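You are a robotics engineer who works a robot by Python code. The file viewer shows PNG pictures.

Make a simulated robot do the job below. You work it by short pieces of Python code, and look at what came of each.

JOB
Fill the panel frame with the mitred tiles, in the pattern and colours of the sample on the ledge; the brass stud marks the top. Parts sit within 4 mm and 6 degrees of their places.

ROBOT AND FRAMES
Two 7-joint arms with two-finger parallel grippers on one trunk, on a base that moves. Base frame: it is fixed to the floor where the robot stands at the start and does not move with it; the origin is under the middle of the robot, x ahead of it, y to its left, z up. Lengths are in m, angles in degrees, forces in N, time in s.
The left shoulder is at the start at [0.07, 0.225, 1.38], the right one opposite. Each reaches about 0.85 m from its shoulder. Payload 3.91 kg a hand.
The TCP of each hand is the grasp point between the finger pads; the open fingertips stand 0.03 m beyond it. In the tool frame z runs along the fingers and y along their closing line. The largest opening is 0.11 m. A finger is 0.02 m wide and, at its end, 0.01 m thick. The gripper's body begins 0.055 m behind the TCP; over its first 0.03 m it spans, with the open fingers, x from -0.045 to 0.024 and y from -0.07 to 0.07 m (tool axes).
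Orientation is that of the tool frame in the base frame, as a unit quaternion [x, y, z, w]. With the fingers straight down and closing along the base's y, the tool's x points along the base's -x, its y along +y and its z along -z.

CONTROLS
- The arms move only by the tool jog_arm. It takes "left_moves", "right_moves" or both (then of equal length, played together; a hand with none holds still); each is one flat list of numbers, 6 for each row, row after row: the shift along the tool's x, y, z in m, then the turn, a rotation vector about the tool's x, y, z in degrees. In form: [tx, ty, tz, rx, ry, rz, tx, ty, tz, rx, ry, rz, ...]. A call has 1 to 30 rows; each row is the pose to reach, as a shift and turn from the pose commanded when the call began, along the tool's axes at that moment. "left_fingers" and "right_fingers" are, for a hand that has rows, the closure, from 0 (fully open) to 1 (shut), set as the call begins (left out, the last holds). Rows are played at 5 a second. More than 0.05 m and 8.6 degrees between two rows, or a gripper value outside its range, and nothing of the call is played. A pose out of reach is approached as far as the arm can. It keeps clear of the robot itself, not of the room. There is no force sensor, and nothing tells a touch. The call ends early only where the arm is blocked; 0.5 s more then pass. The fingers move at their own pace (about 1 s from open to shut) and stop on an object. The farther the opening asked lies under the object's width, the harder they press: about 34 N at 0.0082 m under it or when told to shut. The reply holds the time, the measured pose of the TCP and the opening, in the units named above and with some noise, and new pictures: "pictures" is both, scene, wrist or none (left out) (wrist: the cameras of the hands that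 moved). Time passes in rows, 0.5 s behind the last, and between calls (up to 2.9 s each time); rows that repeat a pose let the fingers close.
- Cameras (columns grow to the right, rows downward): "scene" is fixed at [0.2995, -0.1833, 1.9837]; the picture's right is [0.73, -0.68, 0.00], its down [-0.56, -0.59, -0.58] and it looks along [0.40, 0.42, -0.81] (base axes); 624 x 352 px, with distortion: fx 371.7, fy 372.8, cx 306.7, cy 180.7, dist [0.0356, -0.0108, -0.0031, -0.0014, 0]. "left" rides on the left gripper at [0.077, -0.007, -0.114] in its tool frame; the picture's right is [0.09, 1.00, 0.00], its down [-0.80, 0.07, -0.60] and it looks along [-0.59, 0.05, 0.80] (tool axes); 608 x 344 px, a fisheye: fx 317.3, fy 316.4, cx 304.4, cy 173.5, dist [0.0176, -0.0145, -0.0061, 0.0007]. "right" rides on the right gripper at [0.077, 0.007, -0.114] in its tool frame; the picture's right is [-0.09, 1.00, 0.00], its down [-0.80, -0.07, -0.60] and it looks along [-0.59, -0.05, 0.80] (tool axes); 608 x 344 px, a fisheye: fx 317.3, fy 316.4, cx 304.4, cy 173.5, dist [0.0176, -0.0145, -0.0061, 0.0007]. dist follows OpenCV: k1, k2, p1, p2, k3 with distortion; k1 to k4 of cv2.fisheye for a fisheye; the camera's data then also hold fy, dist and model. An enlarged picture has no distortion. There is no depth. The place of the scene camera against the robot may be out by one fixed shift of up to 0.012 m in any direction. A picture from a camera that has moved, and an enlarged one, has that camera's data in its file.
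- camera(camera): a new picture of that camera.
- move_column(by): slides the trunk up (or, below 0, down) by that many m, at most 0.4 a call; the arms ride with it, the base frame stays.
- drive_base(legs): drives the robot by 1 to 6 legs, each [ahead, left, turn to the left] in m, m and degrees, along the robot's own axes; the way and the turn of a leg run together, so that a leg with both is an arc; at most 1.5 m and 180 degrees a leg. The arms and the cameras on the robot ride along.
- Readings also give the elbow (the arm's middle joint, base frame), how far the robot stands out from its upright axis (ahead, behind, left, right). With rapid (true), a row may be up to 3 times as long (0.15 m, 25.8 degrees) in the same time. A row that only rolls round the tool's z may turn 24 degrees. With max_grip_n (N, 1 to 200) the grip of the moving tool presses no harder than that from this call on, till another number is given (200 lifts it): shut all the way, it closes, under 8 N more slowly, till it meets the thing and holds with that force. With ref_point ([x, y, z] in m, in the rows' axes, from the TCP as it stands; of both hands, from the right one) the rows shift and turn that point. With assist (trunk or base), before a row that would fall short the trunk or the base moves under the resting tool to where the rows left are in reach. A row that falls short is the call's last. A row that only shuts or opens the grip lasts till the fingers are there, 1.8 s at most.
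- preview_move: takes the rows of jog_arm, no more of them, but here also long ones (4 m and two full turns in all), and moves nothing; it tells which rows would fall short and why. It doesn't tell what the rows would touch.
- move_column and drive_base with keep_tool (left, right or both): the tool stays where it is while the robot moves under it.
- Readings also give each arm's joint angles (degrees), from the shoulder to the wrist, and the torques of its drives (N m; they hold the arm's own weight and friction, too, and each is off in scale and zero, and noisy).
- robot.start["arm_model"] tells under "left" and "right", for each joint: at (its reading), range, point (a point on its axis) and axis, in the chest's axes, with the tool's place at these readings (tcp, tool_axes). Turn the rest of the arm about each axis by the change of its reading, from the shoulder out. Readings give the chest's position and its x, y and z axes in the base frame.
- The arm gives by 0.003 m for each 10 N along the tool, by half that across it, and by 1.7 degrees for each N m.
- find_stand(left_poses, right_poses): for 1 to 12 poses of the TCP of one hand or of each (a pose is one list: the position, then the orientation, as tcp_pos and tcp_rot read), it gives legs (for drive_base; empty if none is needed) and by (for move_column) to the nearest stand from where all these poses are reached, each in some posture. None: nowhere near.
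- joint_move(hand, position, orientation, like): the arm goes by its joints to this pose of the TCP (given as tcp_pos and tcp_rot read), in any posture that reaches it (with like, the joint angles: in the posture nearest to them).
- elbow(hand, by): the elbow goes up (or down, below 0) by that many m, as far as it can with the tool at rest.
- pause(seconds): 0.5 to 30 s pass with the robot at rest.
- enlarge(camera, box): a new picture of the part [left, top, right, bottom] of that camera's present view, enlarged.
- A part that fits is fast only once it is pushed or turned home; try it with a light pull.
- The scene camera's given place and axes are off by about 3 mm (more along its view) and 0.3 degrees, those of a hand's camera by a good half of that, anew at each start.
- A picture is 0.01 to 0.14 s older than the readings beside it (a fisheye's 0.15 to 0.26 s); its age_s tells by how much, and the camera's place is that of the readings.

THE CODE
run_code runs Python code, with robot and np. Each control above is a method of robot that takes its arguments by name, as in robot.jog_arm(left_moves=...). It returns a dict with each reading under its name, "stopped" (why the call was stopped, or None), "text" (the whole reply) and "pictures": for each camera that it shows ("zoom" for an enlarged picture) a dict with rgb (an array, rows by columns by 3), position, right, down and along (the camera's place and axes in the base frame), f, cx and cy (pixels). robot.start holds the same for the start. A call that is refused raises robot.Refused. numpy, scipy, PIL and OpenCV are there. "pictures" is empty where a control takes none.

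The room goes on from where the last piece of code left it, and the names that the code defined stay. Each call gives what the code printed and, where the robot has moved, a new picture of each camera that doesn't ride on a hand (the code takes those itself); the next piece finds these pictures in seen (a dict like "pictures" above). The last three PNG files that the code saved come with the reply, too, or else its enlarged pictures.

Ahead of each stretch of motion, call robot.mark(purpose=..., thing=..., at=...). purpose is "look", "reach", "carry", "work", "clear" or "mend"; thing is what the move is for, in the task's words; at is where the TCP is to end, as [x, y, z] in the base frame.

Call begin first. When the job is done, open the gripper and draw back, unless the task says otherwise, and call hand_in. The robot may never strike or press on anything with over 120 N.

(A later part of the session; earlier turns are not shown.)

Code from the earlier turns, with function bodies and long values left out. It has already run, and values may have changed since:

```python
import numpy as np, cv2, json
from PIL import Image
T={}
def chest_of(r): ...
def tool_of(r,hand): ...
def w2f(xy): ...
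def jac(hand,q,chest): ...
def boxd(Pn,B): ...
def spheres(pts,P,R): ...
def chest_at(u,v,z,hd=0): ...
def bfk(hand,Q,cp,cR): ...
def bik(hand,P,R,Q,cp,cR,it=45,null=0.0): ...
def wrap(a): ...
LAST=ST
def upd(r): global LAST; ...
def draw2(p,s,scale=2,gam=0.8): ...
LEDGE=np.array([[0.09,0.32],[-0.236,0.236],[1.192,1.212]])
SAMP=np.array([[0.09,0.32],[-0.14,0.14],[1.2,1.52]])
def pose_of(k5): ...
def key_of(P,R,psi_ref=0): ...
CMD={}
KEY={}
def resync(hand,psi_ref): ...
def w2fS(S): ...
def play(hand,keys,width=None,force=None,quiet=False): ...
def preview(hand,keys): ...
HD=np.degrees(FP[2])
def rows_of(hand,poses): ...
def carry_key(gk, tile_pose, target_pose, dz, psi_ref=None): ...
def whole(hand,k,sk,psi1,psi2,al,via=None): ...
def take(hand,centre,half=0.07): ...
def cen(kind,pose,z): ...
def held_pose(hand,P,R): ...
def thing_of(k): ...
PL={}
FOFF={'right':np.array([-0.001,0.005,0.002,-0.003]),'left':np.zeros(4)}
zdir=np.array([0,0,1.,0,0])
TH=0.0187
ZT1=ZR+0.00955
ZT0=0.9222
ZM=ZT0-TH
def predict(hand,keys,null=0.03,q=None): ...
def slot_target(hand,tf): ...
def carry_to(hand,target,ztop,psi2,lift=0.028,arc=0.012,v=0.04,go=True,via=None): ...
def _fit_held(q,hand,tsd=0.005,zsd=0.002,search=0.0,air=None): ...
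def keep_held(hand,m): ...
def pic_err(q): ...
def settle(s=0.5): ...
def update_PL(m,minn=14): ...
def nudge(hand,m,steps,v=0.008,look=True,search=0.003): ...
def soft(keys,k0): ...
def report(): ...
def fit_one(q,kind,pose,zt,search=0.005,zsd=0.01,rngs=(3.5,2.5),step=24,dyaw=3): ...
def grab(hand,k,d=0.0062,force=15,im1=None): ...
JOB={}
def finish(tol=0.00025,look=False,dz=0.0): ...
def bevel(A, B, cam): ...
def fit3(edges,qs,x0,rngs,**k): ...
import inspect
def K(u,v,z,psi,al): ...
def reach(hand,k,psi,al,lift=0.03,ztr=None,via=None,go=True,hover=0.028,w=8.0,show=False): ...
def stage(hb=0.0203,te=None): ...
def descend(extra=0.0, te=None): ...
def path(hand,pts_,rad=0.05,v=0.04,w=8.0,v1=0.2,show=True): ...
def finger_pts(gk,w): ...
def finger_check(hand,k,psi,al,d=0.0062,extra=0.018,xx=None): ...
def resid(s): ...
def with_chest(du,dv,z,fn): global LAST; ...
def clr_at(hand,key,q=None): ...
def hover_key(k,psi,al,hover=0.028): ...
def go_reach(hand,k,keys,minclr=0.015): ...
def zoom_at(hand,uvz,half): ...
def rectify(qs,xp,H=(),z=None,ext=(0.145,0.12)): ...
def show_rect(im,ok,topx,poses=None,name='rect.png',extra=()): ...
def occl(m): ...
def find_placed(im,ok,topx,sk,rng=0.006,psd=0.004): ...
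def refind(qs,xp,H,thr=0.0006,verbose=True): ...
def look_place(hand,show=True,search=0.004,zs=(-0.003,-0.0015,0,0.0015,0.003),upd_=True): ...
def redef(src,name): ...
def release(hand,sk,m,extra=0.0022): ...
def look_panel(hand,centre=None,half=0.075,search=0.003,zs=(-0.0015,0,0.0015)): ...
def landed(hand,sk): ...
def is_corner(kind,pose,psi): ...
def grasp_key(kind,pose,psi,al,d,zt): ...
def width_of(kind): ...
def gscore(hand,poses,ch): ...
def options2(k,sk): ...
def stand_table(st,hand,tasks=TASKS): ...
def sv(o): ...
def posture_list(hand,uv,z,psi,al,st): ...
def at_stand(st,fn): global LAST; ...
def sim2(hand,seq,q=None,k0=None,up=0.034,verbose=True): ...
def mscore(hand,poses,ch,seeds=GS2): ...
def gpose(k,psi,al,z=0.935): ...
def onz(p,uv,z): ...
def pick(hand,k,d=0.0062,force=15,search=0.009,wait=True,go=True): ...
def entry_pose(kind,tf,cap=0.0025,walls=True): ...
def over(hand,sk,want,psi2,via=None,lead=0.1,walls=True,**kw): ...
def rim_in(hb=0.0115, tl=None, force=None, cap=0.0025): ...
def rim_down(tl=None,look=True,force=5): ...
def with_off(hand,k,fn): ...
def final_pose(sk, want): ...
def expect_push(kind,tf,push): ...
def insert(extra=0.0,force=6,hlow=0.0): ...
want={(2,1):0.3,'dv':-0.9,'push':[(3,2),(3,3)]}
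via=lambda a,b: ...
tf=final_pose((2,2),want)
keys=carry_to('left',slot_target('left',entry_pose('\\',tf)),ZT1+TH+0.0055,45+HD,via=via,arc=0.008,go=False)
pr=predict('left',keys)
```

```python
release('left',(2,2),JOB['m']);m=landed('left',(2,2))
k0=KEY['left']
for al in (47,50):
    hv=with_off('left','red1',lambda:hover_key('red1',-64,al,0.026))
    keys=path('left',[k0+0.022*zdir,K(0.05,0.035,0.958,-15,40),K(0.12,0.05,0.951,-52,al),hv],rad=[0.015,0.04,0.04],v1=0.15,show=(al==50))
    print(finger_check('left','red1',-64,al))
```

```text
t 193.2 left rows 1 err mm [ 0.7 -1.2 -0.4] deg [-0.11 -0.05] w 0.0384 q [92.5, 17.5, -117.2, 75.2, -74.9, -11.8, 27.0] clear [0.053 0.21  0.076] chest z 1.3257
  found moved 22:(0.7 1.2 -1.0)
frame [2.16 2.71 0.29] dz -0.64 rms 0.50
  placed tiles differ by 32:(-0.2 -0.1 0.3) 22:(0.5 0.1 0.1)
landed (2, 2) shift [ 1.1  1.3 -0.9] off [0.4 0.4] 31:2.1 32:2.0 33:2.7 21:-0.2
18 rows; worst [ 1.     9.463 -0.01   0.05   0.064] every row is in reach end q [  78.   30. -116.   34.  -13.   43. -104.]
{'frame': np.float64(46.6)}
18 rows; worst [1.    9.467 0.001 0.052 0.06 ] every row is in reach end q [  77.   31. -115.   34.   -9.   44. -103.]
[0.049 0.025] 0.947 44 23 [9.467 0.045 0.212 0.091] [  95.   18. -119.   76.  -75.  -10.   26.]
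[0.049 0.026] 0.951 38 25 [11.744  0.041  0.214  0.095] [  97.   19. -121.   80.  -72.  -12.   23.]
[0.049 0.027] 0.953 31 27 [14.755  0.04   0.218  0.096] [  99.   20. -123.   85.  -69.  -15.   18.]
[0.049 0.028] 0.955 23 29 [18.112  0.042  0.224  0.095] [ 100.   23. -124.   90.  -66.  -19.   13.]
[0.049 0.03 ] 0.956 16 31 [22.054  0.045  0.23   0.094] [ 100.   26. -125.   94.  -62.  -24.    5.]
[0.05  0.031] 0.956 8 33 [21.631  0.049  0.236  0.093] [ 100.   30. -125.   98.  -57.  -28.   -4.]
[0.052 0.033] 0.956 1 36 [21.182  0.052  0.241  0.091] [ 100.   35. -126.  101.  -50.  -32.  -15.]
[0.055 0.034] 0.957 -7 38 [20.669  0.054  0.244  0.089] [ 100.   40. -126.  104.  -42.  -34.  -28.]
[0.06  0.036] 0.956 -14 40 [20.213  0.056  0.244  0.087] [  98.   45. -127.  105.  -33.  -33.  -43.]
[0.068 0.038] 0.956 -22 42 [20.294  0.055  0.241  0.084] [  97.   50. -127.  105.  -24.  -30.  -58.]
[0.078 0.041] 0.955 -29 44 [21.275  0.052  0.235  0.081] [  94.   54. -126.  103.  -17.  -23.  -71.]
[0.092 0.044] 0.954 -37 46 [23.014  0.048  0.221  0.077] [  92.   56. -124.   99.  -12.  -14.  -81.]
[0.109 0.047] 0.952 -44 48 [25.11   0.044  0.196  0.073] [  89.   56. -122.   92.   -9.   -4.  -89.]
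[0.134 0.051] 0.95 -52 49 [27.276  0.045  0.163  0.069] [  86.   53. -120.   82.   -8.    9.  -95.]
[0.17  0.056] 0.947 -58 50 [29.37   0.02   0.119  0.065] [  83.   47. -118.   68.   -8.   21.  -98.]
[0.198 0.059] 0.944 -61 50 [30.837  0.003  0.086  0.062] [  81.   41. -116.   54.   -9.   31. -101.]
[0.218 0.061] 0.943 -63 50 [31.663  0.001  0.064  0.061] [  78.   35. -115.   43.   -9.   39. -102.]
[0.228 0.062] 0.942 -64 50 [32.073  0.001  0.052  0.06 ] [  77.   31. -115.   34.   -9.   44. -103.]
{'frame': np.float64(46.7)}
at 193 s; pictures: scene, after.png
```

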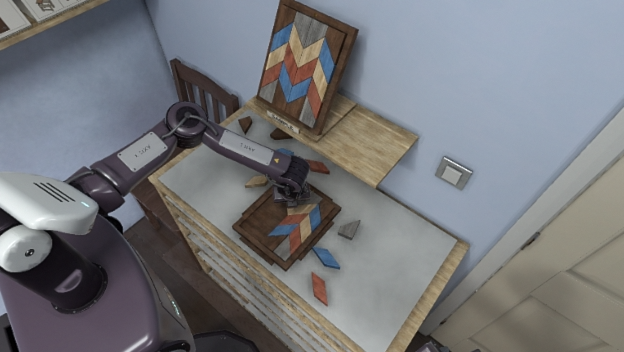

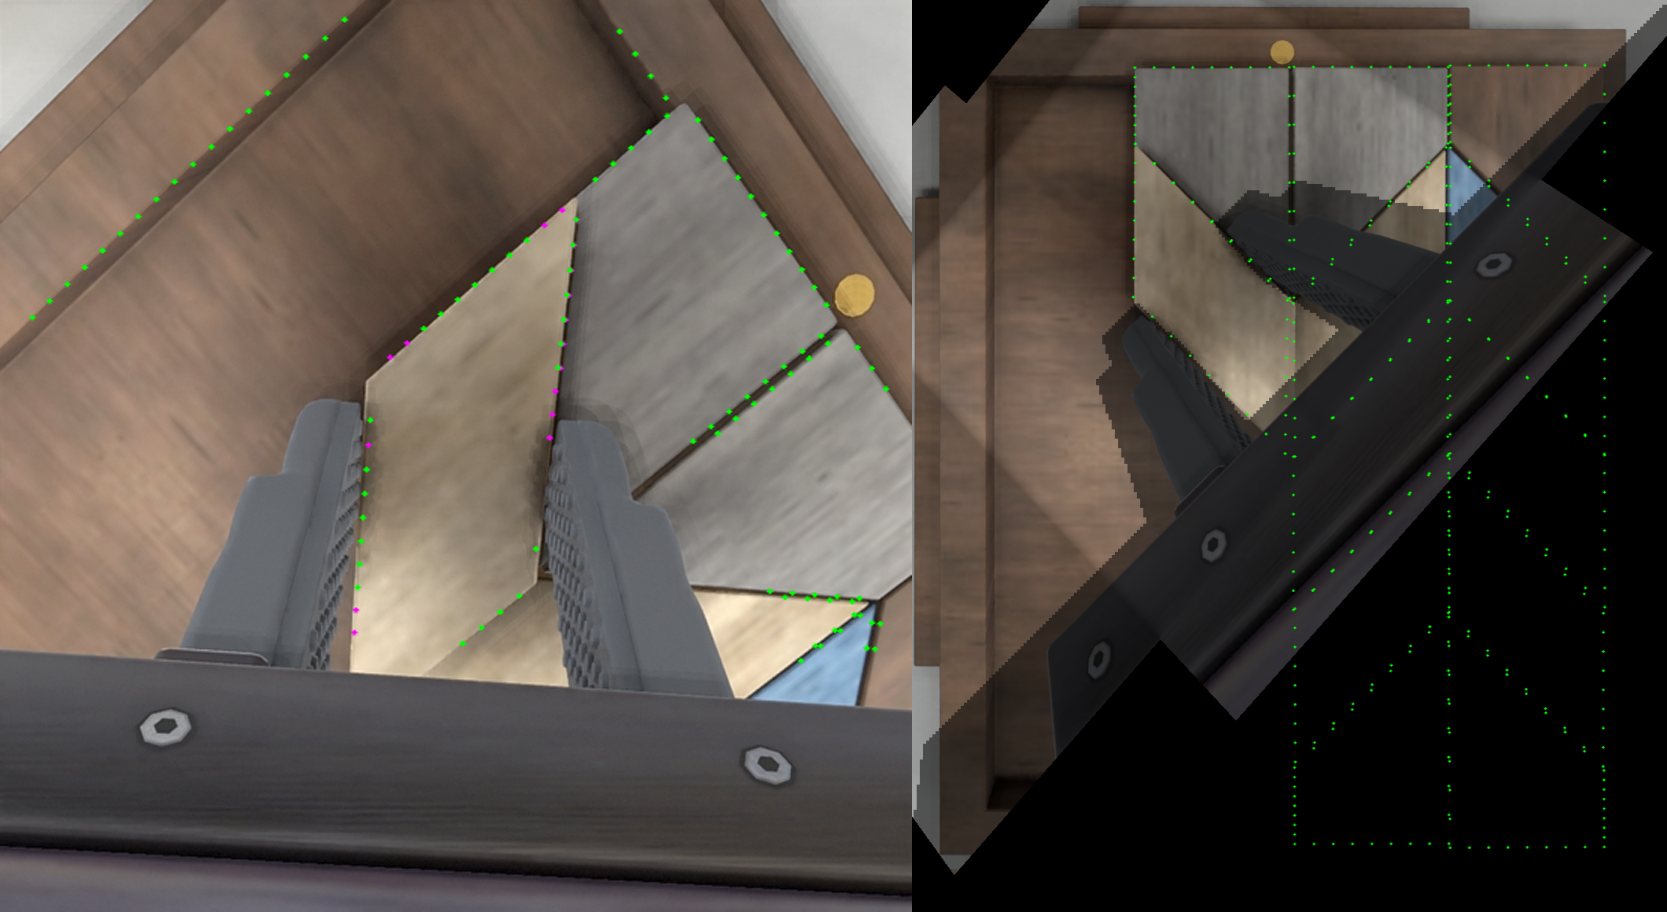

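```python
PL[(2,2)]['pose']=PL[(2,2)]['rel0'].copy();PL[(2,2)]['fresh']=True;PL[(2,2)]['sd']=0.0006
def limiting(hand,key,q):
    P,R=pose_of(key);Q,ok,pts,mg=bik(hand,P[None],R[None],np.array([q],float),*chest_of(LAST),it=25,null=0.12)
    S=w2fS(spheres(pts[0],P,R));d=np.minimum(boxd(S[:,:3],LEDGE),boxd(S[:,:3],SAMP))-S[:,3];i=np.argsort(d)[:3]
    return [(int(j),round(d[j],3),S[j].round(3).tolist()) for j in i],Q[0].round(),ok[0]
for al in (50,53,55,57):
    for hv_ in (0.0,0.018):
        print(al,hv_,*limiting('left',with_off('left','red1',lambda:hover_key('red1',-64,al,hv_)),[77,31,-115,34,-9,44,-103]))
for al in (52,55,57):
    sc,Q,pts=mscore('left',[((0.0,0.025),0.95,45,al),((0.0,0.025),0.933,45,al)],chest_at(-0.555,-0.03,1.44,-12.3));print(al,sc,Q.round(),pts[:,3].round(2))
```

```text
50 0.0 [(5, np.float64(0.022), [0.055, 0.217, 1.129, 0.05]), (12, np.float64(0.029), [0.097, 0.214, 1.108, 0.055]), (6, np.float64(0.034), [0.097, 0.214, 1.108, 0.05])] [  72.   27. -113.   26.   -8.   47. -104.] True
50 0.018 [(5, np.float64(0.006), [0.056, 0.222, 1.148, 0.05]), (12, np.float64(0.01), [0.098, 0.216, 1.127, 0.055]), (6, np.float64(0.015), [0.098, 0.216, 1.127, 0.05])] [  75.   30. -113.   32.  -11.   44. -105.] True
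53 0.0 [(5, np.float64(0.033), [0.05, 0.223, 1.119, 0.05]), (12, np.float64(0.04), [0.093, 0.221, 1.097, 0.055]), (6, np.float64(0.045), [0.093, 0.221, 1.097, 0.05])] [  70.   27. -111.   25.   -6.   48. -105.] True
53 0.018 [(5, np.float64(0.017), [0.052, 0.229, 1.138, 0.05]), (12, np.float64(0.02), [0.094, 0.224, 1.117, 0.055]), (6, np.float64(0.025), [0.094, 0.224, 1.117, 0.05])] [  73.   31. -111.   31.   -8.   45. -105.] True
55 0.0 [(5, np.float64(0.041), [0.048, 0.227, 1.112, 0.05]), (12, np.float64(0.047), [0.09, 0.225, 1.09, 0.055]), (6, np.float64(0.052), [0.09, 0.225, 1.09, 0.05])] [  69.   27. -109.   24.   -4.   49. -105.] True
55 0.018 [(5, np.float64(0.024), [0.049, 0.233, 1.13, 0.05]), (12, np.float64(0.028), [0.091, 0.228, 1.109, 0.055]), (6, np.float64(0.033), [0.091, 0.228, 1.109, 0.05])] [  72.   31. -109.   31.   -6.   46. -105.] True
57 0.0 [(5, np.float64(0.049), [0.045, 0.23, 1.104, 0.05]), (12, np.float64(0.055), [0.087, 0.229, 1.082, 0.055]), (4, np.float64(0.059), [0.003, 0.231, 1.126, 0.05])] [  67.   27. -107.   22.   -2.   50. -105.] True
57 0.018 [(5, np.float64(0.032), [0.046, 0.236, 1.123, 0.05]), (12, np.float64(0.036), [0.088, 0.232, 1.101, 0.055]), (6, np.float64(0.041), [0.088, 0.232, 1.101, 0.05])] [  70.   31. -108.   30.   -4.   47. -105.] True
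52 [16.9578 19.2021] [[ 39.  21. -81.  77.   3. -98. -61.]
 [ 39.  16. -72.  69. -42. -96. -23.]] [[-0.24  0.22  1.22]
 [-0.24  0.2   1.22]]
55 [15.7228 17.8614] [[ 41.  20. -82.  75.  -6. -99. -52.]
 [ 40.  18. -83.  72.  -6. -97. -50.]] [[-0.23  0.22  1.22]
 [-0.23  0.21  1.22]]
57 [14.8963 17.0382] [[  42.   19.  -84.   74.   -6. -100.  -50.]
 [  41.   17.  -85.   71.   -6.  -98.  -49.]] [[-0.23  0.21  1.23]
 [-0.23  0.2   1.22]]
at 193 s; pictures: none, as the robot has not moved
```

```python
hv=with_off('left','red1',lambda:hover_key('red1',-64,55,0.018))
keys=path('left',[k0+0.022*zdir,K(0.07,0.035,0.956,-5,40),K(0.155,0.05,0.947,-38,54),K(0.205,0.059,0.936,-54,55),hv],rad=[0.015,0.04,0.03,0.02],v1=0.12)
```

```text
17 rows; worst [1.    9.456 0.029 0.054 0.045] every row is in reach end q [  73.   31. -115.   31.    2.   46.  -98.]
[0.049 0.025] 0.947 44 24 [9.456 0.044 0.211 0.092] [  95.   18. -119.   76.  -75.  -10.   26.]
[0.052 0.026] 0.951 38 26 [11.823  0.04   0.212  0.095] [  97.   18. -121.   80.  -72.  -12.   23.]
[0.055 0.028] 0.954 30 28 [15.022  0.039  0.215  0.095] [  98.   20. -123.   84.  -69.  -16.   18.]
[0.058 0.029] 0.955 23 31 [18.698  0.04   0.219  0.094] [  99.   22. -124.   88.  -65.  -21.   12.]
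[0.062 0.031] 0.955 15 33 [21.801  0.042  0.223  0.092] [ 100.   26. -125.   92.  -61.  -25.    4.]
[0.067 0.033] 0.955 8 36 [21.14   0.044  0.226  0.09 ] [ 100.   30. -126.   96.  -55.  -30.   -6.]
[0.074 0.035] 0.955 0 39 [20.409  0.046  0.227  0.087] [  99.   35. -127.   98.  -46.  -34.  -19.]
[0.084 0.037] 0.954 -7 41 [19.429  0.047  0.226  0.083] [  98.   40. -128.  100.  -36.  -35.  -33.]
[0.097 0.04 ] 0.953 -15 44 [18.606  0.047  0.221  0.079] [  97.   45. -128.  100.  -24.  -33.  -49.]
[0.114 0.043] 0.951 -22 47 [18.799  0.046  0.21   0.073] [  94.   48. -128.   97.  -13.  -27.  -63.]
[0.133 0.046] 0.949 -30 50 [20.25   0.048  0.193  0.067] [  90.   50. -127.   92.   -6.  -19.  -75.]
[0.154 0.05 ] 0.946 -37 53 [22.521  0.053  0.167  0.06 ] [  87.   51. -124.   85.   -1.   -7.  -83.]
[0.177 0.054] 0.942 -45 54 [25.019  0.055  0.135  0.054] [  83.   48. -122.   74.    2.    6.  -88.]
[0.2   0.058] 0.937 -53 55 [27.27   0.039  0.101  0.048] [  80.   44. -120.   61.    3.   20.  -92.]
[0.215 0.06 ] 0.935 -59 55 [29.111  0.033  0.076  0.046] [  77.   39. -118.   48.    3.   32.  -94.]
[0.224 0.061] 0.934 -63 55 [30.58   0.031  0.061  0.045] [  74.   34. -116.   38.    2.   41.  -96.]
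[0.228 0.061] 0.934 -64 55 [29.092  0.029  0.054  0.045] [  73.   31. -115.   31.    2.   46.  -98.]
at 193 s; pictures: scene
```

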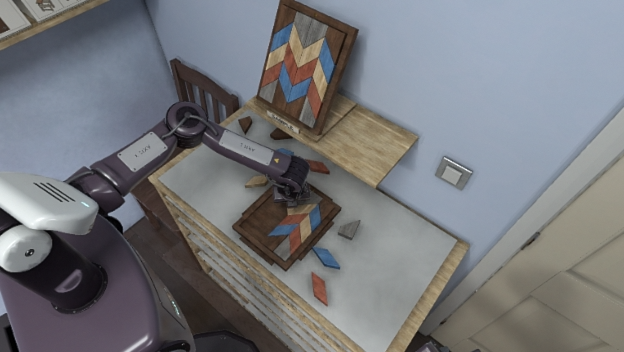

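```python
go_reach('left','red1',keys,0.025);pick('left','red1',go=False)
```

```text
t 197.9 left rows 17 err mm [-0.3 -1.6  0.3] deg [ 0.08 -0.19] w 0.0524 q [74.2, 31.7, -120.2, 34.2, 7.0, 44.0, -92.3] clear [0.029 0.054 0.045] chest z 1.3299
tile off [ 3.3   4.18  0.15 -4.69] rms 0.13 n 31
at 198 s; pictures: scene, pick.png
```

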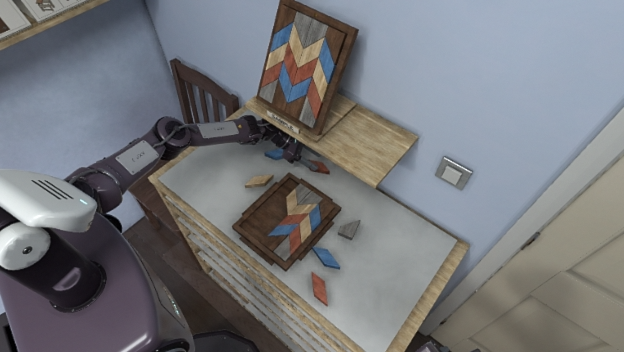

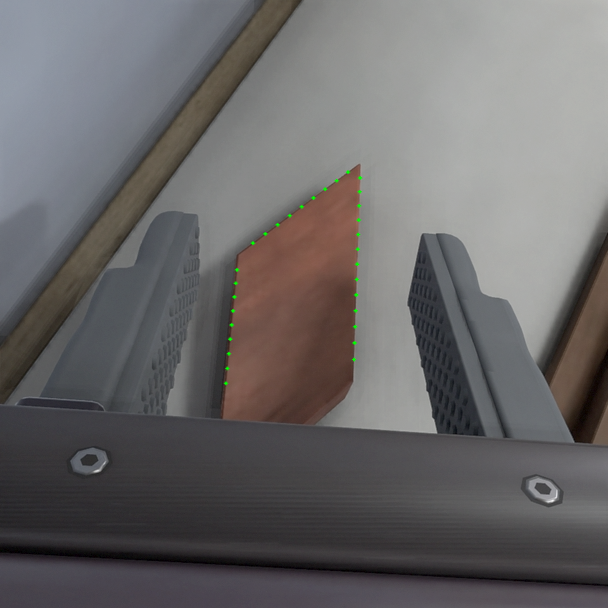

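```python
grab('left','red1',d=0.0057)
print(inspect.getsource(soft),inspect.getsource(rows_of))
k0=KEY['left'];hp=held_pose('left',*pose_of(k0));print('tile bottom above mat',hp[3]-TH-ZM,k0)
```

```text
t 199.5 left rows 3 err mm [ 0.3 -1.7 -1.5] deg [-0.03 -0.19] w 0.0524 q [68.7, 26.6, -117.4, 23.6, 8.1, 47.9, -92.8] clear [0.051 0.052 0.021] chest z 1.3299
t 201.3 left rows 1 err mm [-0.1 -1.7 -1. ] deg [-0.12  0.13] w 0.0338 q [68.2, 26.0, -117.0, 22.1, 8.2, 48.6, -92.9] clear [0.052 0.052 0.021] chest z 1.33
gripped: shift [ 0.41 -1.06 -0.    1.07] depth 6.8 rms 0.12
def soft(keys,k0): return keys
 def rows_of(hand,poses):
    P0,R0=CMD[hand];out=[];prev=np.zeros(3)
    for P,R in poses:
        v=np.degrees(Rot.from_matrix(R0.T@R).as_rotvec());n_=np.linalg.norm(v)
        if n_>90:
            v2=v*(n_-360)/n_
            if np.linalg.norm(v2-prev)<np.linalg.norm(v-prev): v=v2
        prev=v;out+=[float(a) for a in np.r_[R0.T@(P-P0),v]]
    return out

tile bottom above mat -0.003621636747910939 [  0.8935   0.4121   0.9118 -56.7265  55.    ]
at 201 s; pictures: scene, pick.png
```

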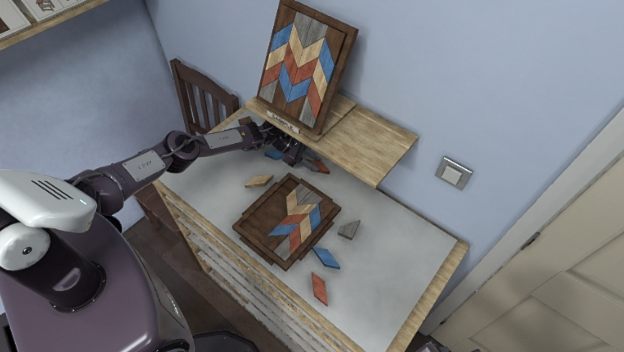

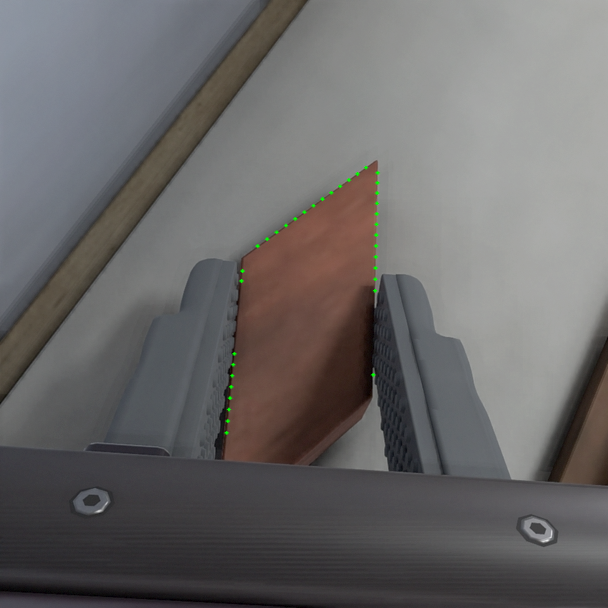

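```python
k0=KEY['left']
mid=K(0.03,0.035,0.958,-8,55)
keys=path('left',[k0+0.012*zdir,K(0.195,0.058,0.944,-50,55),K(0.15,0.052,0.957,-36,55),mid],rad=[0.008,0.02,0.03],v1=0.2)
qm=predict('left',keys)[-1,5:]
def elbow_to(hand,key,q,dz):
    # self-motion that changes the elbow's height by dz
    P,R=pose_of(key);ch=chest_of(LAST);q=np.array(q,float);z0=None
    for it in range(80):
        Q,ok,pts,mg=bik(hand,P[None],R[None],q[None],*ch,it=8);q=Q[0];z=pts[0][3][2];z0=z if z0 is None else z0
        if abs(z-z0)>=abs(dz): break
        nv=np.linalg.svd(jac(hand,q,ch)[3])[2][-1];z2=bfk(hand,(q+nv)[None],*ch)[2][0][3][2];q=q+nv*2*np.sign((z2-z)*dz)
    return q,z
want={(2,2):0.3,'dv':-1.0,'push':[(3,3),(3,4)]};tf=final_pose((2,3),want);te=entry_pose('\\',tf)
hp=held_pose('left',*pose_of(k0));tp=slot_target('left',te)
if abs(wrap(carry_key(k0,hp[:3],tp,0)[3]-45-HD))>90: tp[2]+=np.pi
hv=carry_key(k0,hp[:3],tp,ZT1+TH+0.0055-hp[3],45+HD);print(hv)
qq=qm
for z_ in np.linspace(1.33,1.44,6): qq=with_chest(0,0,z_,lambda:predict('left',[mid],q=qq))[-1,5:]
print('raised',qq.round())
def tst():
    for dz in (0,-0.03,-0.06,-0.09):
        q1,z=elbow_to('left',mid,qq,dz) if dz else (qq,0)
        pr=predict('left',np.linspace(mid,hv,10)[1:],q=q1);print(dz,q1.round(),'elbow z %.2f'%z,'->',pr[:,:2].min(0).round(),pr[-1,5:].round())
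with_chest(0,0,1.44,tst)
```

```text
10 rows; worst [ 1.    28.034  0.036  0.06   0.037] every row is in reach end q [  67.   56. -107.  114.    2.  -61.  -80.]
[0.226 0.061] 0.926 -62 55 [28.446  0.039  0.06   0.037] [  72.   31. -119.   34.    7.   42.  -93.]
[0.212 0.06 ] 0.934 -57 55 [28.034  0.036  0.083  0.045] [  77.   39. -119.   51.    4.   29.  -93.]
[0.192 0.058] 0.944 -50 55 [29.743  0.041  0.113  0.055] [  79.   46. -117.   66.    1.   15.  -92.]
[0.17  0.055] 0.951 -42 55 [32.126  0.051  0.146  0.062] [  80.   52. -115.   79.   -1.    1.  -91.]
[0.143 0.051] 0.956 -35 55 [34.346  0.046  0.182  0.067] [  78.   55. -113.   89.   -2.  -12.  -89.]
[0.113 0.047] 0.957 -27 55 [36.087  0.057  0.221  0.068] [  76.   58. -111.   98.   -2.  -26.  -86.]
[0.082 0.042] 0.958 -20 55 [37.459  0.079  0.26   0.068] [  73.   58. -110.  105.   -1.  -39.  -84.]
[0.057 0.039] 0.958 -14 55 [33.953  0.1    0.29   0.069] [  71.   58. -108.  110.    0.  -49.  -82.]
[0.04  0.036] 0.958 -10 55 [31.275  0.116  0.309  0.069] [  69.   57. -107.  113.    1.  -56.  -80.]
[0.03  0.035] 0.958 -8 55 [29.927  0.125  0.32   0.069] [  67.   56. -107.  114.    2.  -61.  -80.]
[ 0.6701  0.3493  0.9492 52.5561 55.    ]
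raised [  57.   45. -114.   96.   23.  -54.  -88.]
0 [  57.   45. -114.   96.   23.  -54.  -88.] elbow z 0.00 -> [ 1. 16.] [ 43.  19. -91.  74.  26. -99. -76.]
-0.03 [  45.   46.  -99.   96.   26.  -51. -101.] elbow z 1.28 -> [ 1. 16.] [ 43.  18. -95.  72.  40. -99. -88.]
-0.06 [  32.   46.  -83.   95.   28.  -48. -113.] elbow z 1.25 -> [ 1. 15.] [  44.   15.  -98.   69.   54. -100.  -99.]
-0.09 [  19.   42.  -67.   95.   28.  -45. -125.] elbow z 1.22 -> [1. 7.] [  44.   13. -100.   64.   67. -100. -110.]
at 201 s; pictures: scene
```

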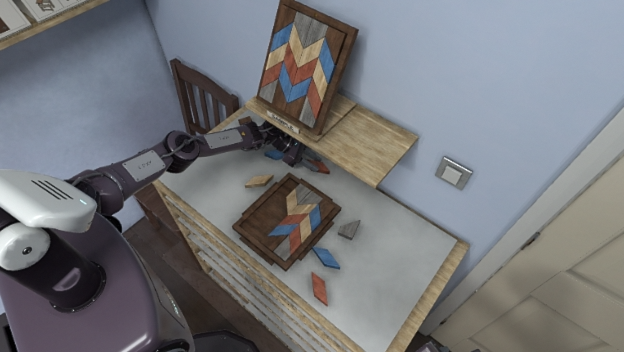

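```python
robot.mark(purpose='carry',thing=thing_of('red1'),at=[float(c_) for c_ in pose_of(hv-0.024*zdir)[0]])
play('left',keys)
print(LAST['trunk travel left (down, up)'])
r=upd(robot.move_column(by=0.105,keep_tool='left'));print(r['stopped'],r['t'],r['chest position'],r['left_joint angles'],r['trunk travel left (down, up)'])
km=key_of(*tool_of(r,'left'),KEY['left'][3]);print((km-KEY['left'])*[1000,1000,1000,1,1])
resync('left',KEY['left'][3]);resync('right',KEY['right'][3])
keys=path('left',[np.r_[hv[:2],KEY['left'][2],hv[3:]],hv],rad=[0.02],v1=0.12)
```

```text
t 203.7 left rows 10 err mm [-2.2 -2.2 -0.5] deg [-0.12 -0.49] w 0.0338 q [77.8, 53.6, -117.4, 115.2, -2.6, -61.3, -69.4] clear [0.126 0.321 0.069] chest z 1.3307
[-0.823, 0.117]
None 205.7 [0.1341, 0.2167, 1.4336] [72.9, 40.3, -131.7, 98.6, 16.1, -57.8, -69.8] [-0.928, 0.012]
[-2.5139 -3.0416 -0.6504 -0.1189 -0.4856]
9 rows; worst [ 1.    15.354  0.129  0.311  0.06 ] every row is in reach end q [  42.   21.  -85.   77.    5. -100.  -61.]
[0.025 0.032] 0.957 -4 55 [21.607  0.129  0.324  0.069] [  69.   40. -125.   97.   13.  -61.  -69.]
[0.022 0.032] 0.957 2 55 [28.413  0.132  0.328  0.069] [  64.   39. -119.   97.   10.  -68.  -67.]
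[0.018 0.031] 0.957 10 55 [36.903  0.134  0.331  0.069] [  58.   37. -110.   95.    6.  -75.  -65.]
[0.014 0.031] 0.957 18 55 [33.154  0.136  0.33   0.069] [  52.   35. -102.   92.    4.  -82.  -64.]
[0.01 0.03] 0.957 26 55 [26.827  0.136  0.326  0.068] [ 48.  31. -95.  89.   3. -88. -63.]
[0.006 0.03 ] 0.957 34 55 [21.338  0.136  0.32   0.068] [ 45.  27. -90.  85.   4. -94. -63.]
[0.003 0.029] 0.956 40 55 [17.567  0.135  0.316  0.067] [ 43.  24. -87.  81.   5. -97. -62.]
[0.001 0.029] 0.955 44 55 [15.354  0.134  0.312  0.066] [  42.   22.  -85.   79.    5. -100.  -62.]
[0.001 0.029] 0.949 45 55 [15.388  0.136  0.311  0.06 ] [  42.   21.  -85.   77.    5. -100.  -61.]
at 206 s; pictures: scene
```

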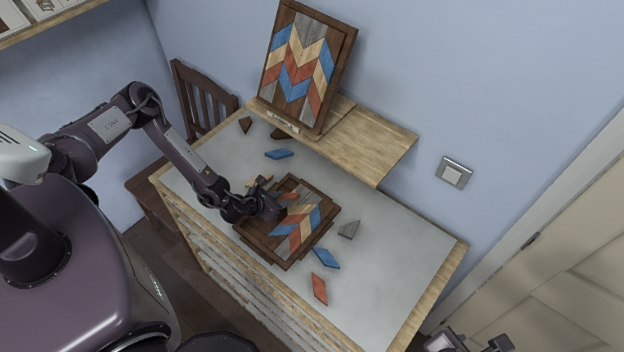

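```python
JOB.update(hand='left',sk=(2,3),want=want)
play('left',keys);settle()
m=JOB['m']=look_place('left',search=0.009,zs=(-0.0045,-0.003,-0.0015,0,0.0015,0.003,0.0045));keep_held('left',m)
```

```text
t 208.7 left rows 9 err mm [ 2.   1.3 -0.1] deg [-0.17  0.38] w 0.0338 q [42.0, 21.7, -85.6, 78.1, 4.4, -100.1, -59.4] clear [0.136 0.31  0.059] chest z 1.4339
held moved [-1.42 -1.07 -0.1   1.64 -0.01 -0.45] tilt [ 0.15 -0.67] depth 8.4 rms 0.33
frame [-1.06  0.27  0.38] dz -1.34 tilt [0.05 0.06] rms 0.20 n 329 | tile in frame [  0.48  27.71 179.36] bottom 27.2
  placed tiles differ by 41:(0.4 0.1 0.1) 42:(1.1 0.6 -0.0) 32:(0.1 0.2 -0.4) 21:(0.2 -0.3 0.0) 22:(0.6 0.3 0.2)
  gaps 32:4.6 33:4.4 34:5.3 22:2.0
at 209 s; pictures: scene, place.png
```

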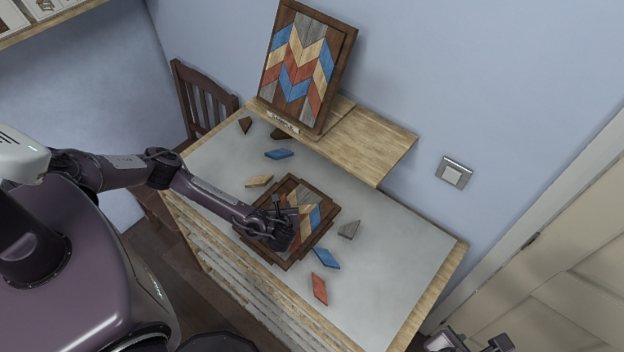

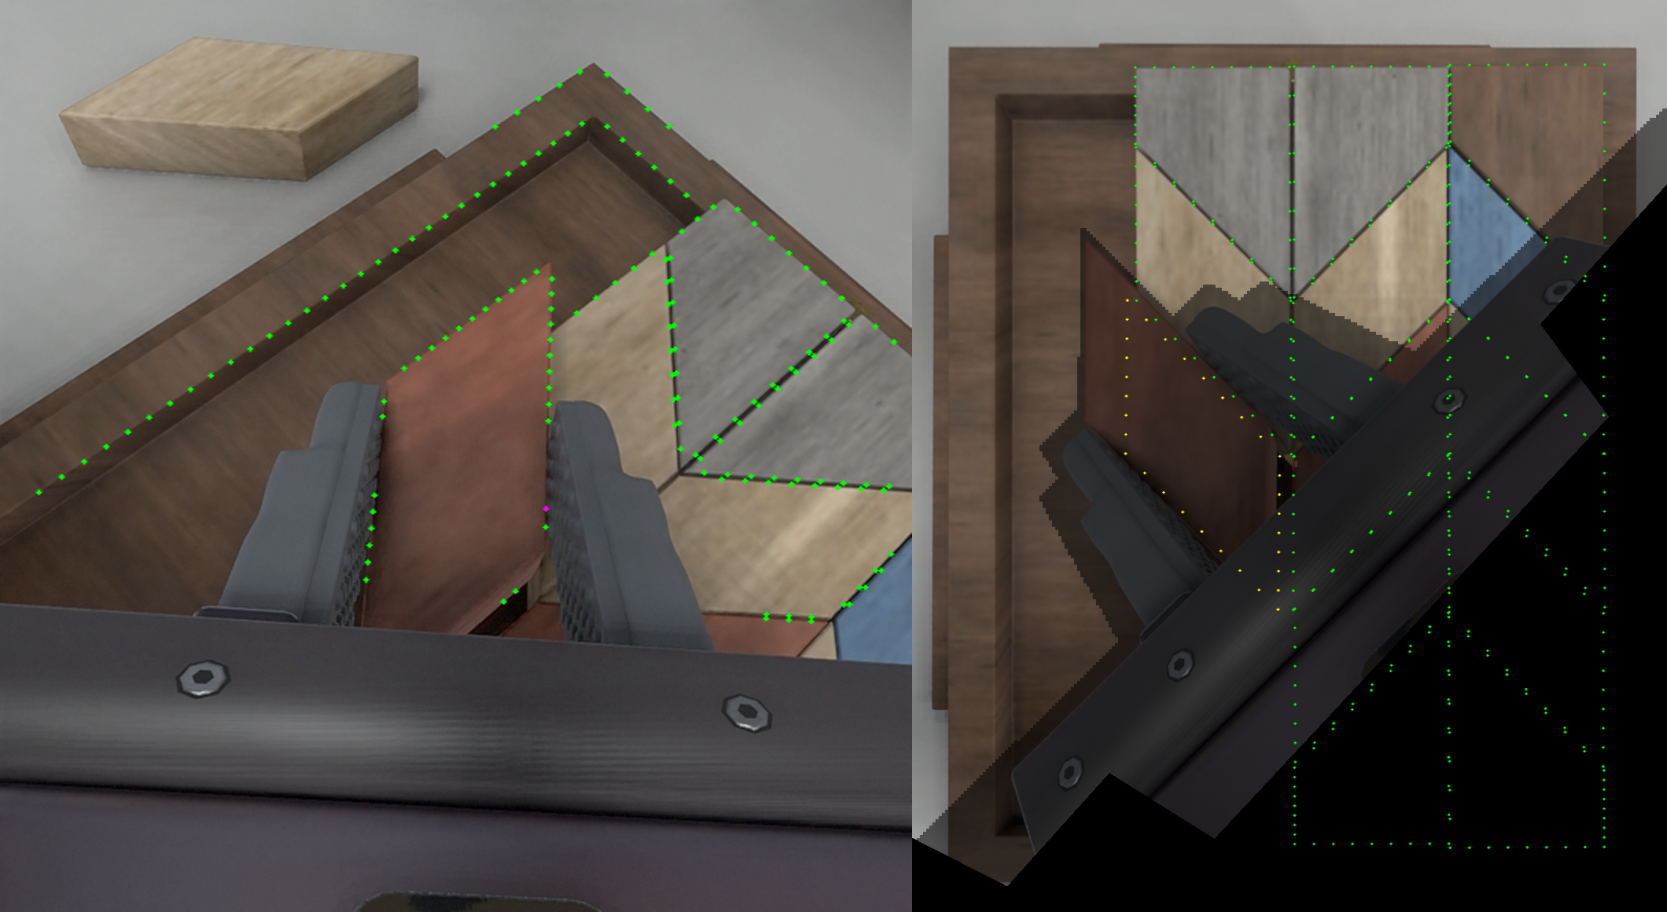

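```python
JOB['want']={(2,2):0.3,'dv':-1.0,'push':[(3,3),(3,4)]}
m=insert(force=5)
```

```text
t 210.4 left rows 4 err mm [ 2.9  1.8 -0.5] deg [-0.04  0.35] w 0.0345 q [41.3, 19.0, -86.0, 73.4, 4.6, -98.6, -58.3] clear [0.144 0.308 0.042] chest z 1.4339
held moved [-0.09  0.02 -0.21  0.06  0.1  -0.12] tilt [ 0.34 -0.68] depth 8.5 rms 0.54
frame [-1.59  0.11  0.34] dz -1.81 tilt [0.13 0.05] rms 0.23 n 343 | tile in frame [  0.35  23.94 179.98] bottom 10.3
  placed tiles differ by 42:(0.5 0.3 -0.0)
  gaps 32:0.7 33:0.6 34:1.3 22:0.0
  commanded [ -0.59  -3.86 -17.46] missed by [ 0.46  0.09  0.53 -0.04] F [-0.5 -0.9  0. ]
at 211 s; pictures: scene, place.png
```

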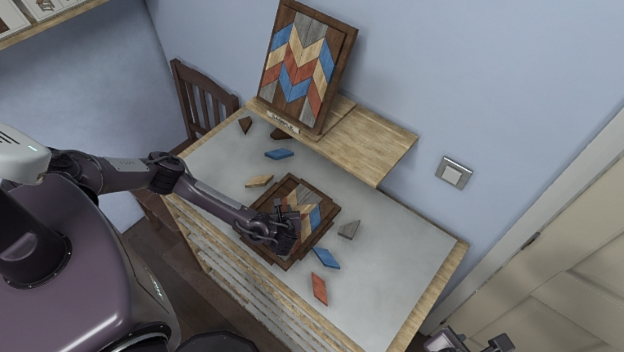

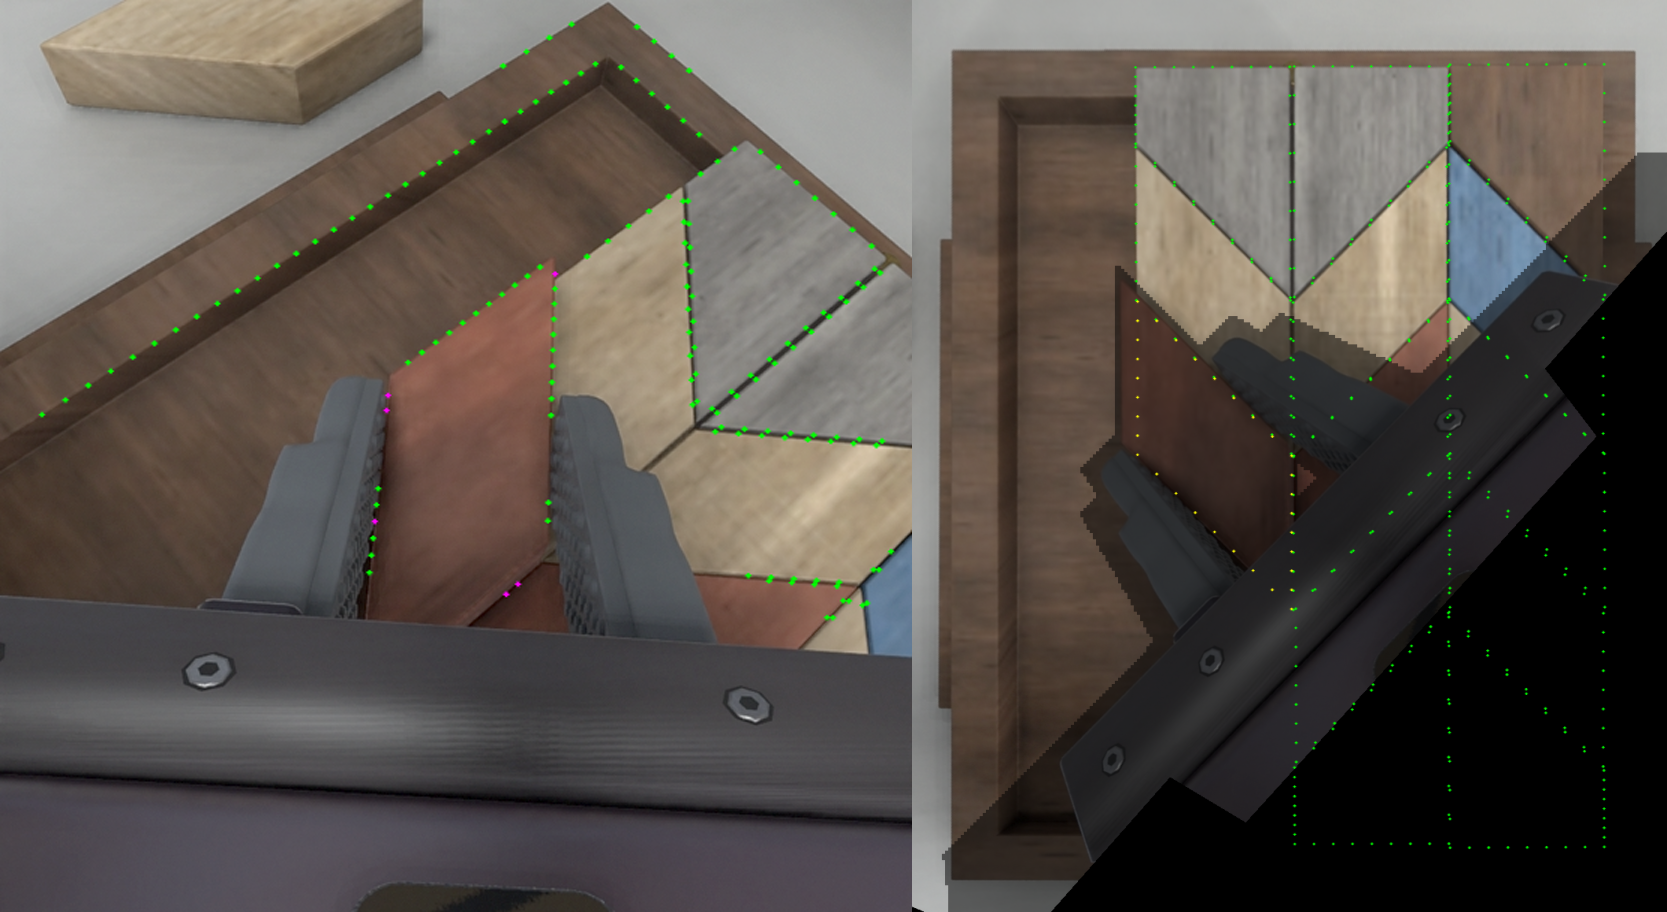

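```python
release('left',(2,3),JOB['m'])
for al in (42,46,50):
    sim2('left',[('blue4',(2,4),-31,45,al)],k0=KEY['left']+0.02*zdir);print('    ',whole('left','blue4',(2,4),-31,45,al)[0][:200],finger_check('left','blue4',-31,al))
FOFF['left'][:2]=[0.001,0.003]
keys=with_off('left','blue4',lambda:reach('left','blue4',-31,48,lift=0.022,ztr=0.955,show=True,go=False))
```

```text
t 212.0 left rows 1 err mm [ 3.   1.8 -0.4] deg [-0.01  0.61] w 0.0386 q [41.2, 18.9, -86.0, 73.3, 4.5, -98.6, -58.4] clear [0.144 0.308 0.041] chest z 1.4339
blue4   (2, 4) -31>45 a42 | ok 1 mg 19 clr 0.039 [  50.   45.  -77.   47.  -20.    8. -112.] | ok 1 mg 15 clr 0.039 low 0.056 [ 29.  25. -69.  87.  -6. -97. -57.]
     every row is in reach {'brownB': 44.6, 'frame': np.float64(51.7)}
blue4   (2, 4) -31>45 a46 | ok 1 mg 19 clr 0.042 [  59.   46. -106.   49.   -1.   12.  -92.] | ok 1 mg 14 clr 0.042 low 0.051 [ 32.  24. -73.  85. -13. -99. -49.]
     every row is in reach {'brownB': 44.6, 'frame': np.float64(51.7)}
blue4   (2, 4) -31>45 a50 | ok 1 mg 19 clr 0.046 [  57.   46. -107.   48.    6.   12.  -90.] | ok 1 mg 12 clr 0.046 low 0.046 [  37.   23.  -84.   83.    7. -100.  -60.]
     every row is in reach {'brownB': 44.6, 'frame': np.float64(51.6)}
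reach blue4 13 rows; worst [15.506  0.032  0.137  0.06 ] every row is in reach end q [  60.   51. -101.   55.   -3.   10.  -95.]
[0.002 0.027] 0.95 45 55 [15.506  0.135  0.31   0.06 ] [ 41.  21. -84.  77.   4. -99. -60.]
[0.016 0.041] 0.956 39 54 [20.174  0.123  0.304  0.067] [ 43.  26. -85.  82.   2. -95. -62.]
[0.033 0.058] 0.957 32 54 [27.887  0.11   0.295  0.069] [ 44.  32. -87.  86.   0. -87. -63.]
[0.051 0.076] 0.958 24 53 [36.723  0.096  0.284  0.071] [ 47.  38. -90.  88.  -1. -78. -65.]
[0.069 0.093] 0.958 17 52 [46.508  0.081  0.271  0.073] [ 51.  44. -94.  90.  -1. -68. -67.]
[0.088 0.111] 0.959 9 52 [49.671  0.067  0.253  0.075] [ 54.  48. -97.  90.  -0. -58. -71.]
[0.106 0.129] 0.96 2 51 [47.43   0.053  0.234  0.077] [  56.   52. -100.   88.    0.  -47.  -75.]
[0.124 0.146] 0.961 -6 50 [46.432  0.041  0.213  0.079] [  58.   55. -101.   85.    0.  -35.  -80.]
[0.142 0.164] 0.962 -13 50 [46.042  0.034  0.192  0.081] [  59.   56. -101.   80.   -1.  -22.  -84.]
[0.159 0.181] 0.963 -20 49 [45.861  0.032  0.171  0.082] [  61.   57. -101.   74.   -2.  -10.  -89.]
[0.172 0.194] 0.961 -26 48 [45.744  0.033  0.154  0.081] [  61.   55. -101.   67.   -3.   -0.  -92.]
[0.181 0.203] 0.952 -29 48 [45.691  0.042  0.143  0.072] [  61.   53. -101.   60.   -3.    7.  -94.]
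[0.185 0.206] 0.944 -31 48 [45.99   0.05   0.137  0.064] [  60.   51. -101.   55.   -3.   10.  -95.]
at 212 s; pictures: scene
```

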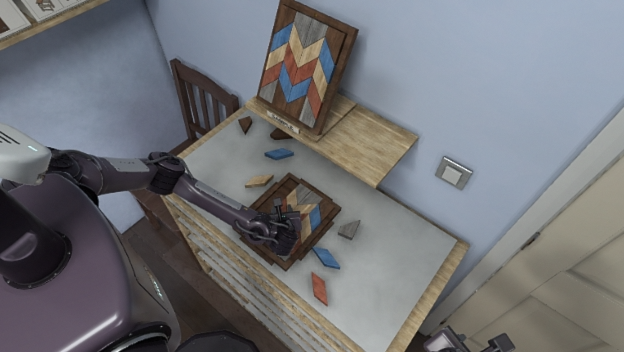

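```python
def pick(hand,k,d=0.0062,force=15,search=0.009,wait=True,go=True,zprior=-0.0023):
    kind=T[k]['kind'];p0=T[k]['pose']+np.r_[0.0015,0.003,0]
    if wait: settle()
    q=take(hand,cen(kind,p0,ZT0),0.07);xx,s=fit_one(q,kind,p0,ZT0-0.0015,search=search,zsd=0.004,step=16,rngs=(5,3,2))
    print('tile off',np.round((xx-np.r_[T[k]['pose'],ZT0])*[1000,1000,57.3,1000],2),'rms %.2f'%s.rms,'n',sum(map(len,s.parts)))
    if KEY[hand][4]>44:
        xx,s=fit_one(q,kind,xx[:3],(xx[3]+ZT0+zprior)/2,search=0,zsd=2e-5,step=16,rngs=(5,3,2));print('  ->',np.round((xx-np.r_[T[k]['pose'],ZT0])*[1000,1000,57.3,1000],2),'rms %.2f'%s.rms)
    im1=draw2(q,s,1,0.7);Image.fromarray(im1).save('pick.png');T[k]['seen']=xx;T[k]['q']=q
    if s.rms>0.7 or abs(xx[3]-ZT0+0.0015)>0.0045: raise RuntimeError('doubtful fit')
    if go: grab(hand,k,d,force,im1)
with_off('left','blue4',lambda:reach('left','blue4',-31,49,lift=0.022,ztr=0.955));pick('left','blue4',go=False)
```

```text
reach blue4 13 rows; worst [15.501  0.033  0.139  0.06 ] every row is in reach end q [  60.   51. -102.   55.   -0.   10.  -94.]
t 215.1 left rows 13 err mm [3.5 2.8 1.6] deg [0.21 0.42] w 0.0526 q [62.0, 51.9, -106.0, 57.8, 1.3, 9.1, -92.6] clear [0.05  0.136 0.064] chest z 1.4314
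tile off [-1.01  2.16  0.36 -3.08] rms 0.62 n 34
  -> [-1.2   2.27  0.42 -2.69] rms 0.47
at 216 s; pictures: scene, pick.png
```

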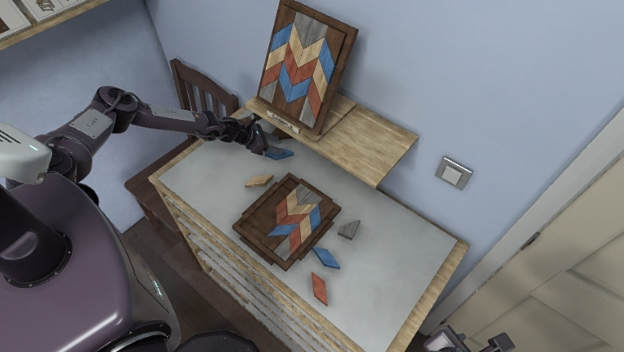

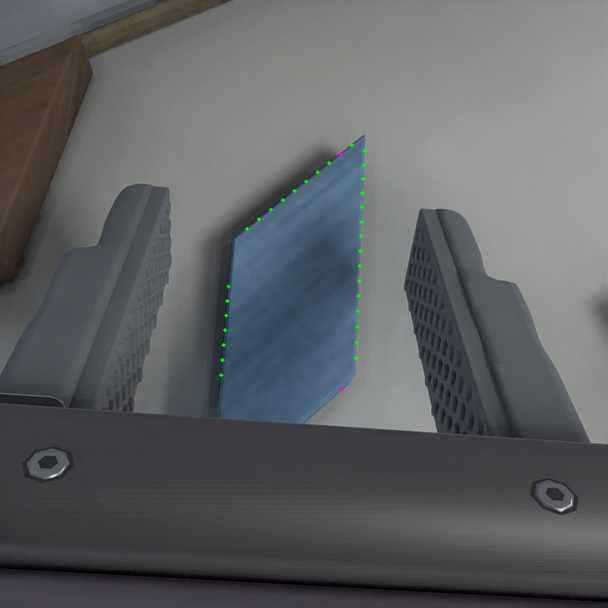

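```python
P0,R0=pose_of(mid);Pa,Ra=tool_of(r,'left');Rx=R0@Ra.T
Pc,Rc=CMD['left'];CMD['left']=(P0+Rx@(Pc-Pa),Rx@Rc);KEY['left']=key_of(*CMD['left'],KEY['left'][3])
print((key_of(*tool_of(LAST,'left'),KEY['left'][3])-KEY['left'])*[1000,1000,1000,1,1],KEY['left'])
FOFF['left'][:2]=[0.0013,0.003]
pick('left','blue4',go=False,wait=False)
```

```text
[ 1.7265 -0.4482 -0.8053  0.1389  0.01  ] [  0.8314   0.5529   0.946  -23.2222  49.3903]
tile off [ 1.46  5.38  0.28 -1.24] rms 0.54 n 34
  -> [ 1.72  5.25  0.19 -1.77] rms 0.52
at 216 s; pictures: pick.png
```

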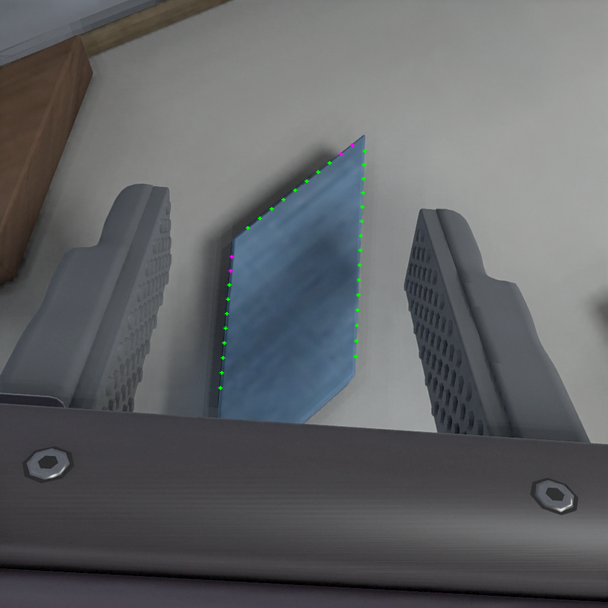

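```python
grab('left','blue4',d=0.006)
want={(2,3):0.25,'dv':-1.2}
m=over('left',(2,4),want,45,arc=0.007)
```

```text
t 216.8 left rows 4 err mm [ 1.1 -1.9 -1.3] deg [ 0.24 -0.39] w 0.0526 q [57.7, 47.0, -105.2, 50.1, 4.0, 11.6, -91.8] clear [0.082 0.137 0.032] chest z 1.4314
t 219.1 left rows 1 err mm [ 0.8 -2.3 -1.5] deg [ 0.17 -0.02] w 0.0339 q [57.5, 47.1, -105.2, 50.3, 4.3, 11.3, -91.9] clear [0.082 0.137 0.032] chest z 1.4314
gripped: shift [-1.7   1.01  0.37  2.84] depth 8.8 rms 0.57
final [ 0.6375 -1.1986] 33:0.5 34:1.0 35:1.1 23:0.3 | entry [-1.3021  1.8756] 33:2.7 34:2.9 35:2.5 23:2.5
carry 13 rows; worst [12.976  0.042  0.14   0.052] every row is in reach end q [  36.   25.  -80.   88.    1. -102.  -58.]
t 222.9 left rows 13 err mm [ 0.4 -2.   0.2] deg [-0.22  0.07] w 0.0339 q [35.3, 25.4, -79.2, 88.3, -3.0, -102.4, -54.6] clear [0.167 0.354 0.065] chest z 1.4333
  found moved 34:(-1.4 0.1 1.0)? 23:(-2.7 0.1 -0.3)
held moved [ 1.06  1.34 -0.38 -2.01  0.01  0.12] tilt [0.05 0.21] depth 6.8 rms 0.14
frame [0.52 3.36 0.33] dz -1.22 tilt [0.04 0.08] rms 0.29 n 453 | tile in frame [-48.37  26.7  179.06] bottom 22.5
  placed tiles differ by 32:(0.3 -0.3 0.0) 33:(-0.4 -0.0 0.2) 21:(0.3 -0.1 -0.0) 22:(0.4 -0.1 -0.2) 23:(0.4 0.1 -0.1)
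  gaps 33:3.5 34:4.0 35:4.5 23:-0.6
at 223 s; pictures: scene, pick.png, place.png
```

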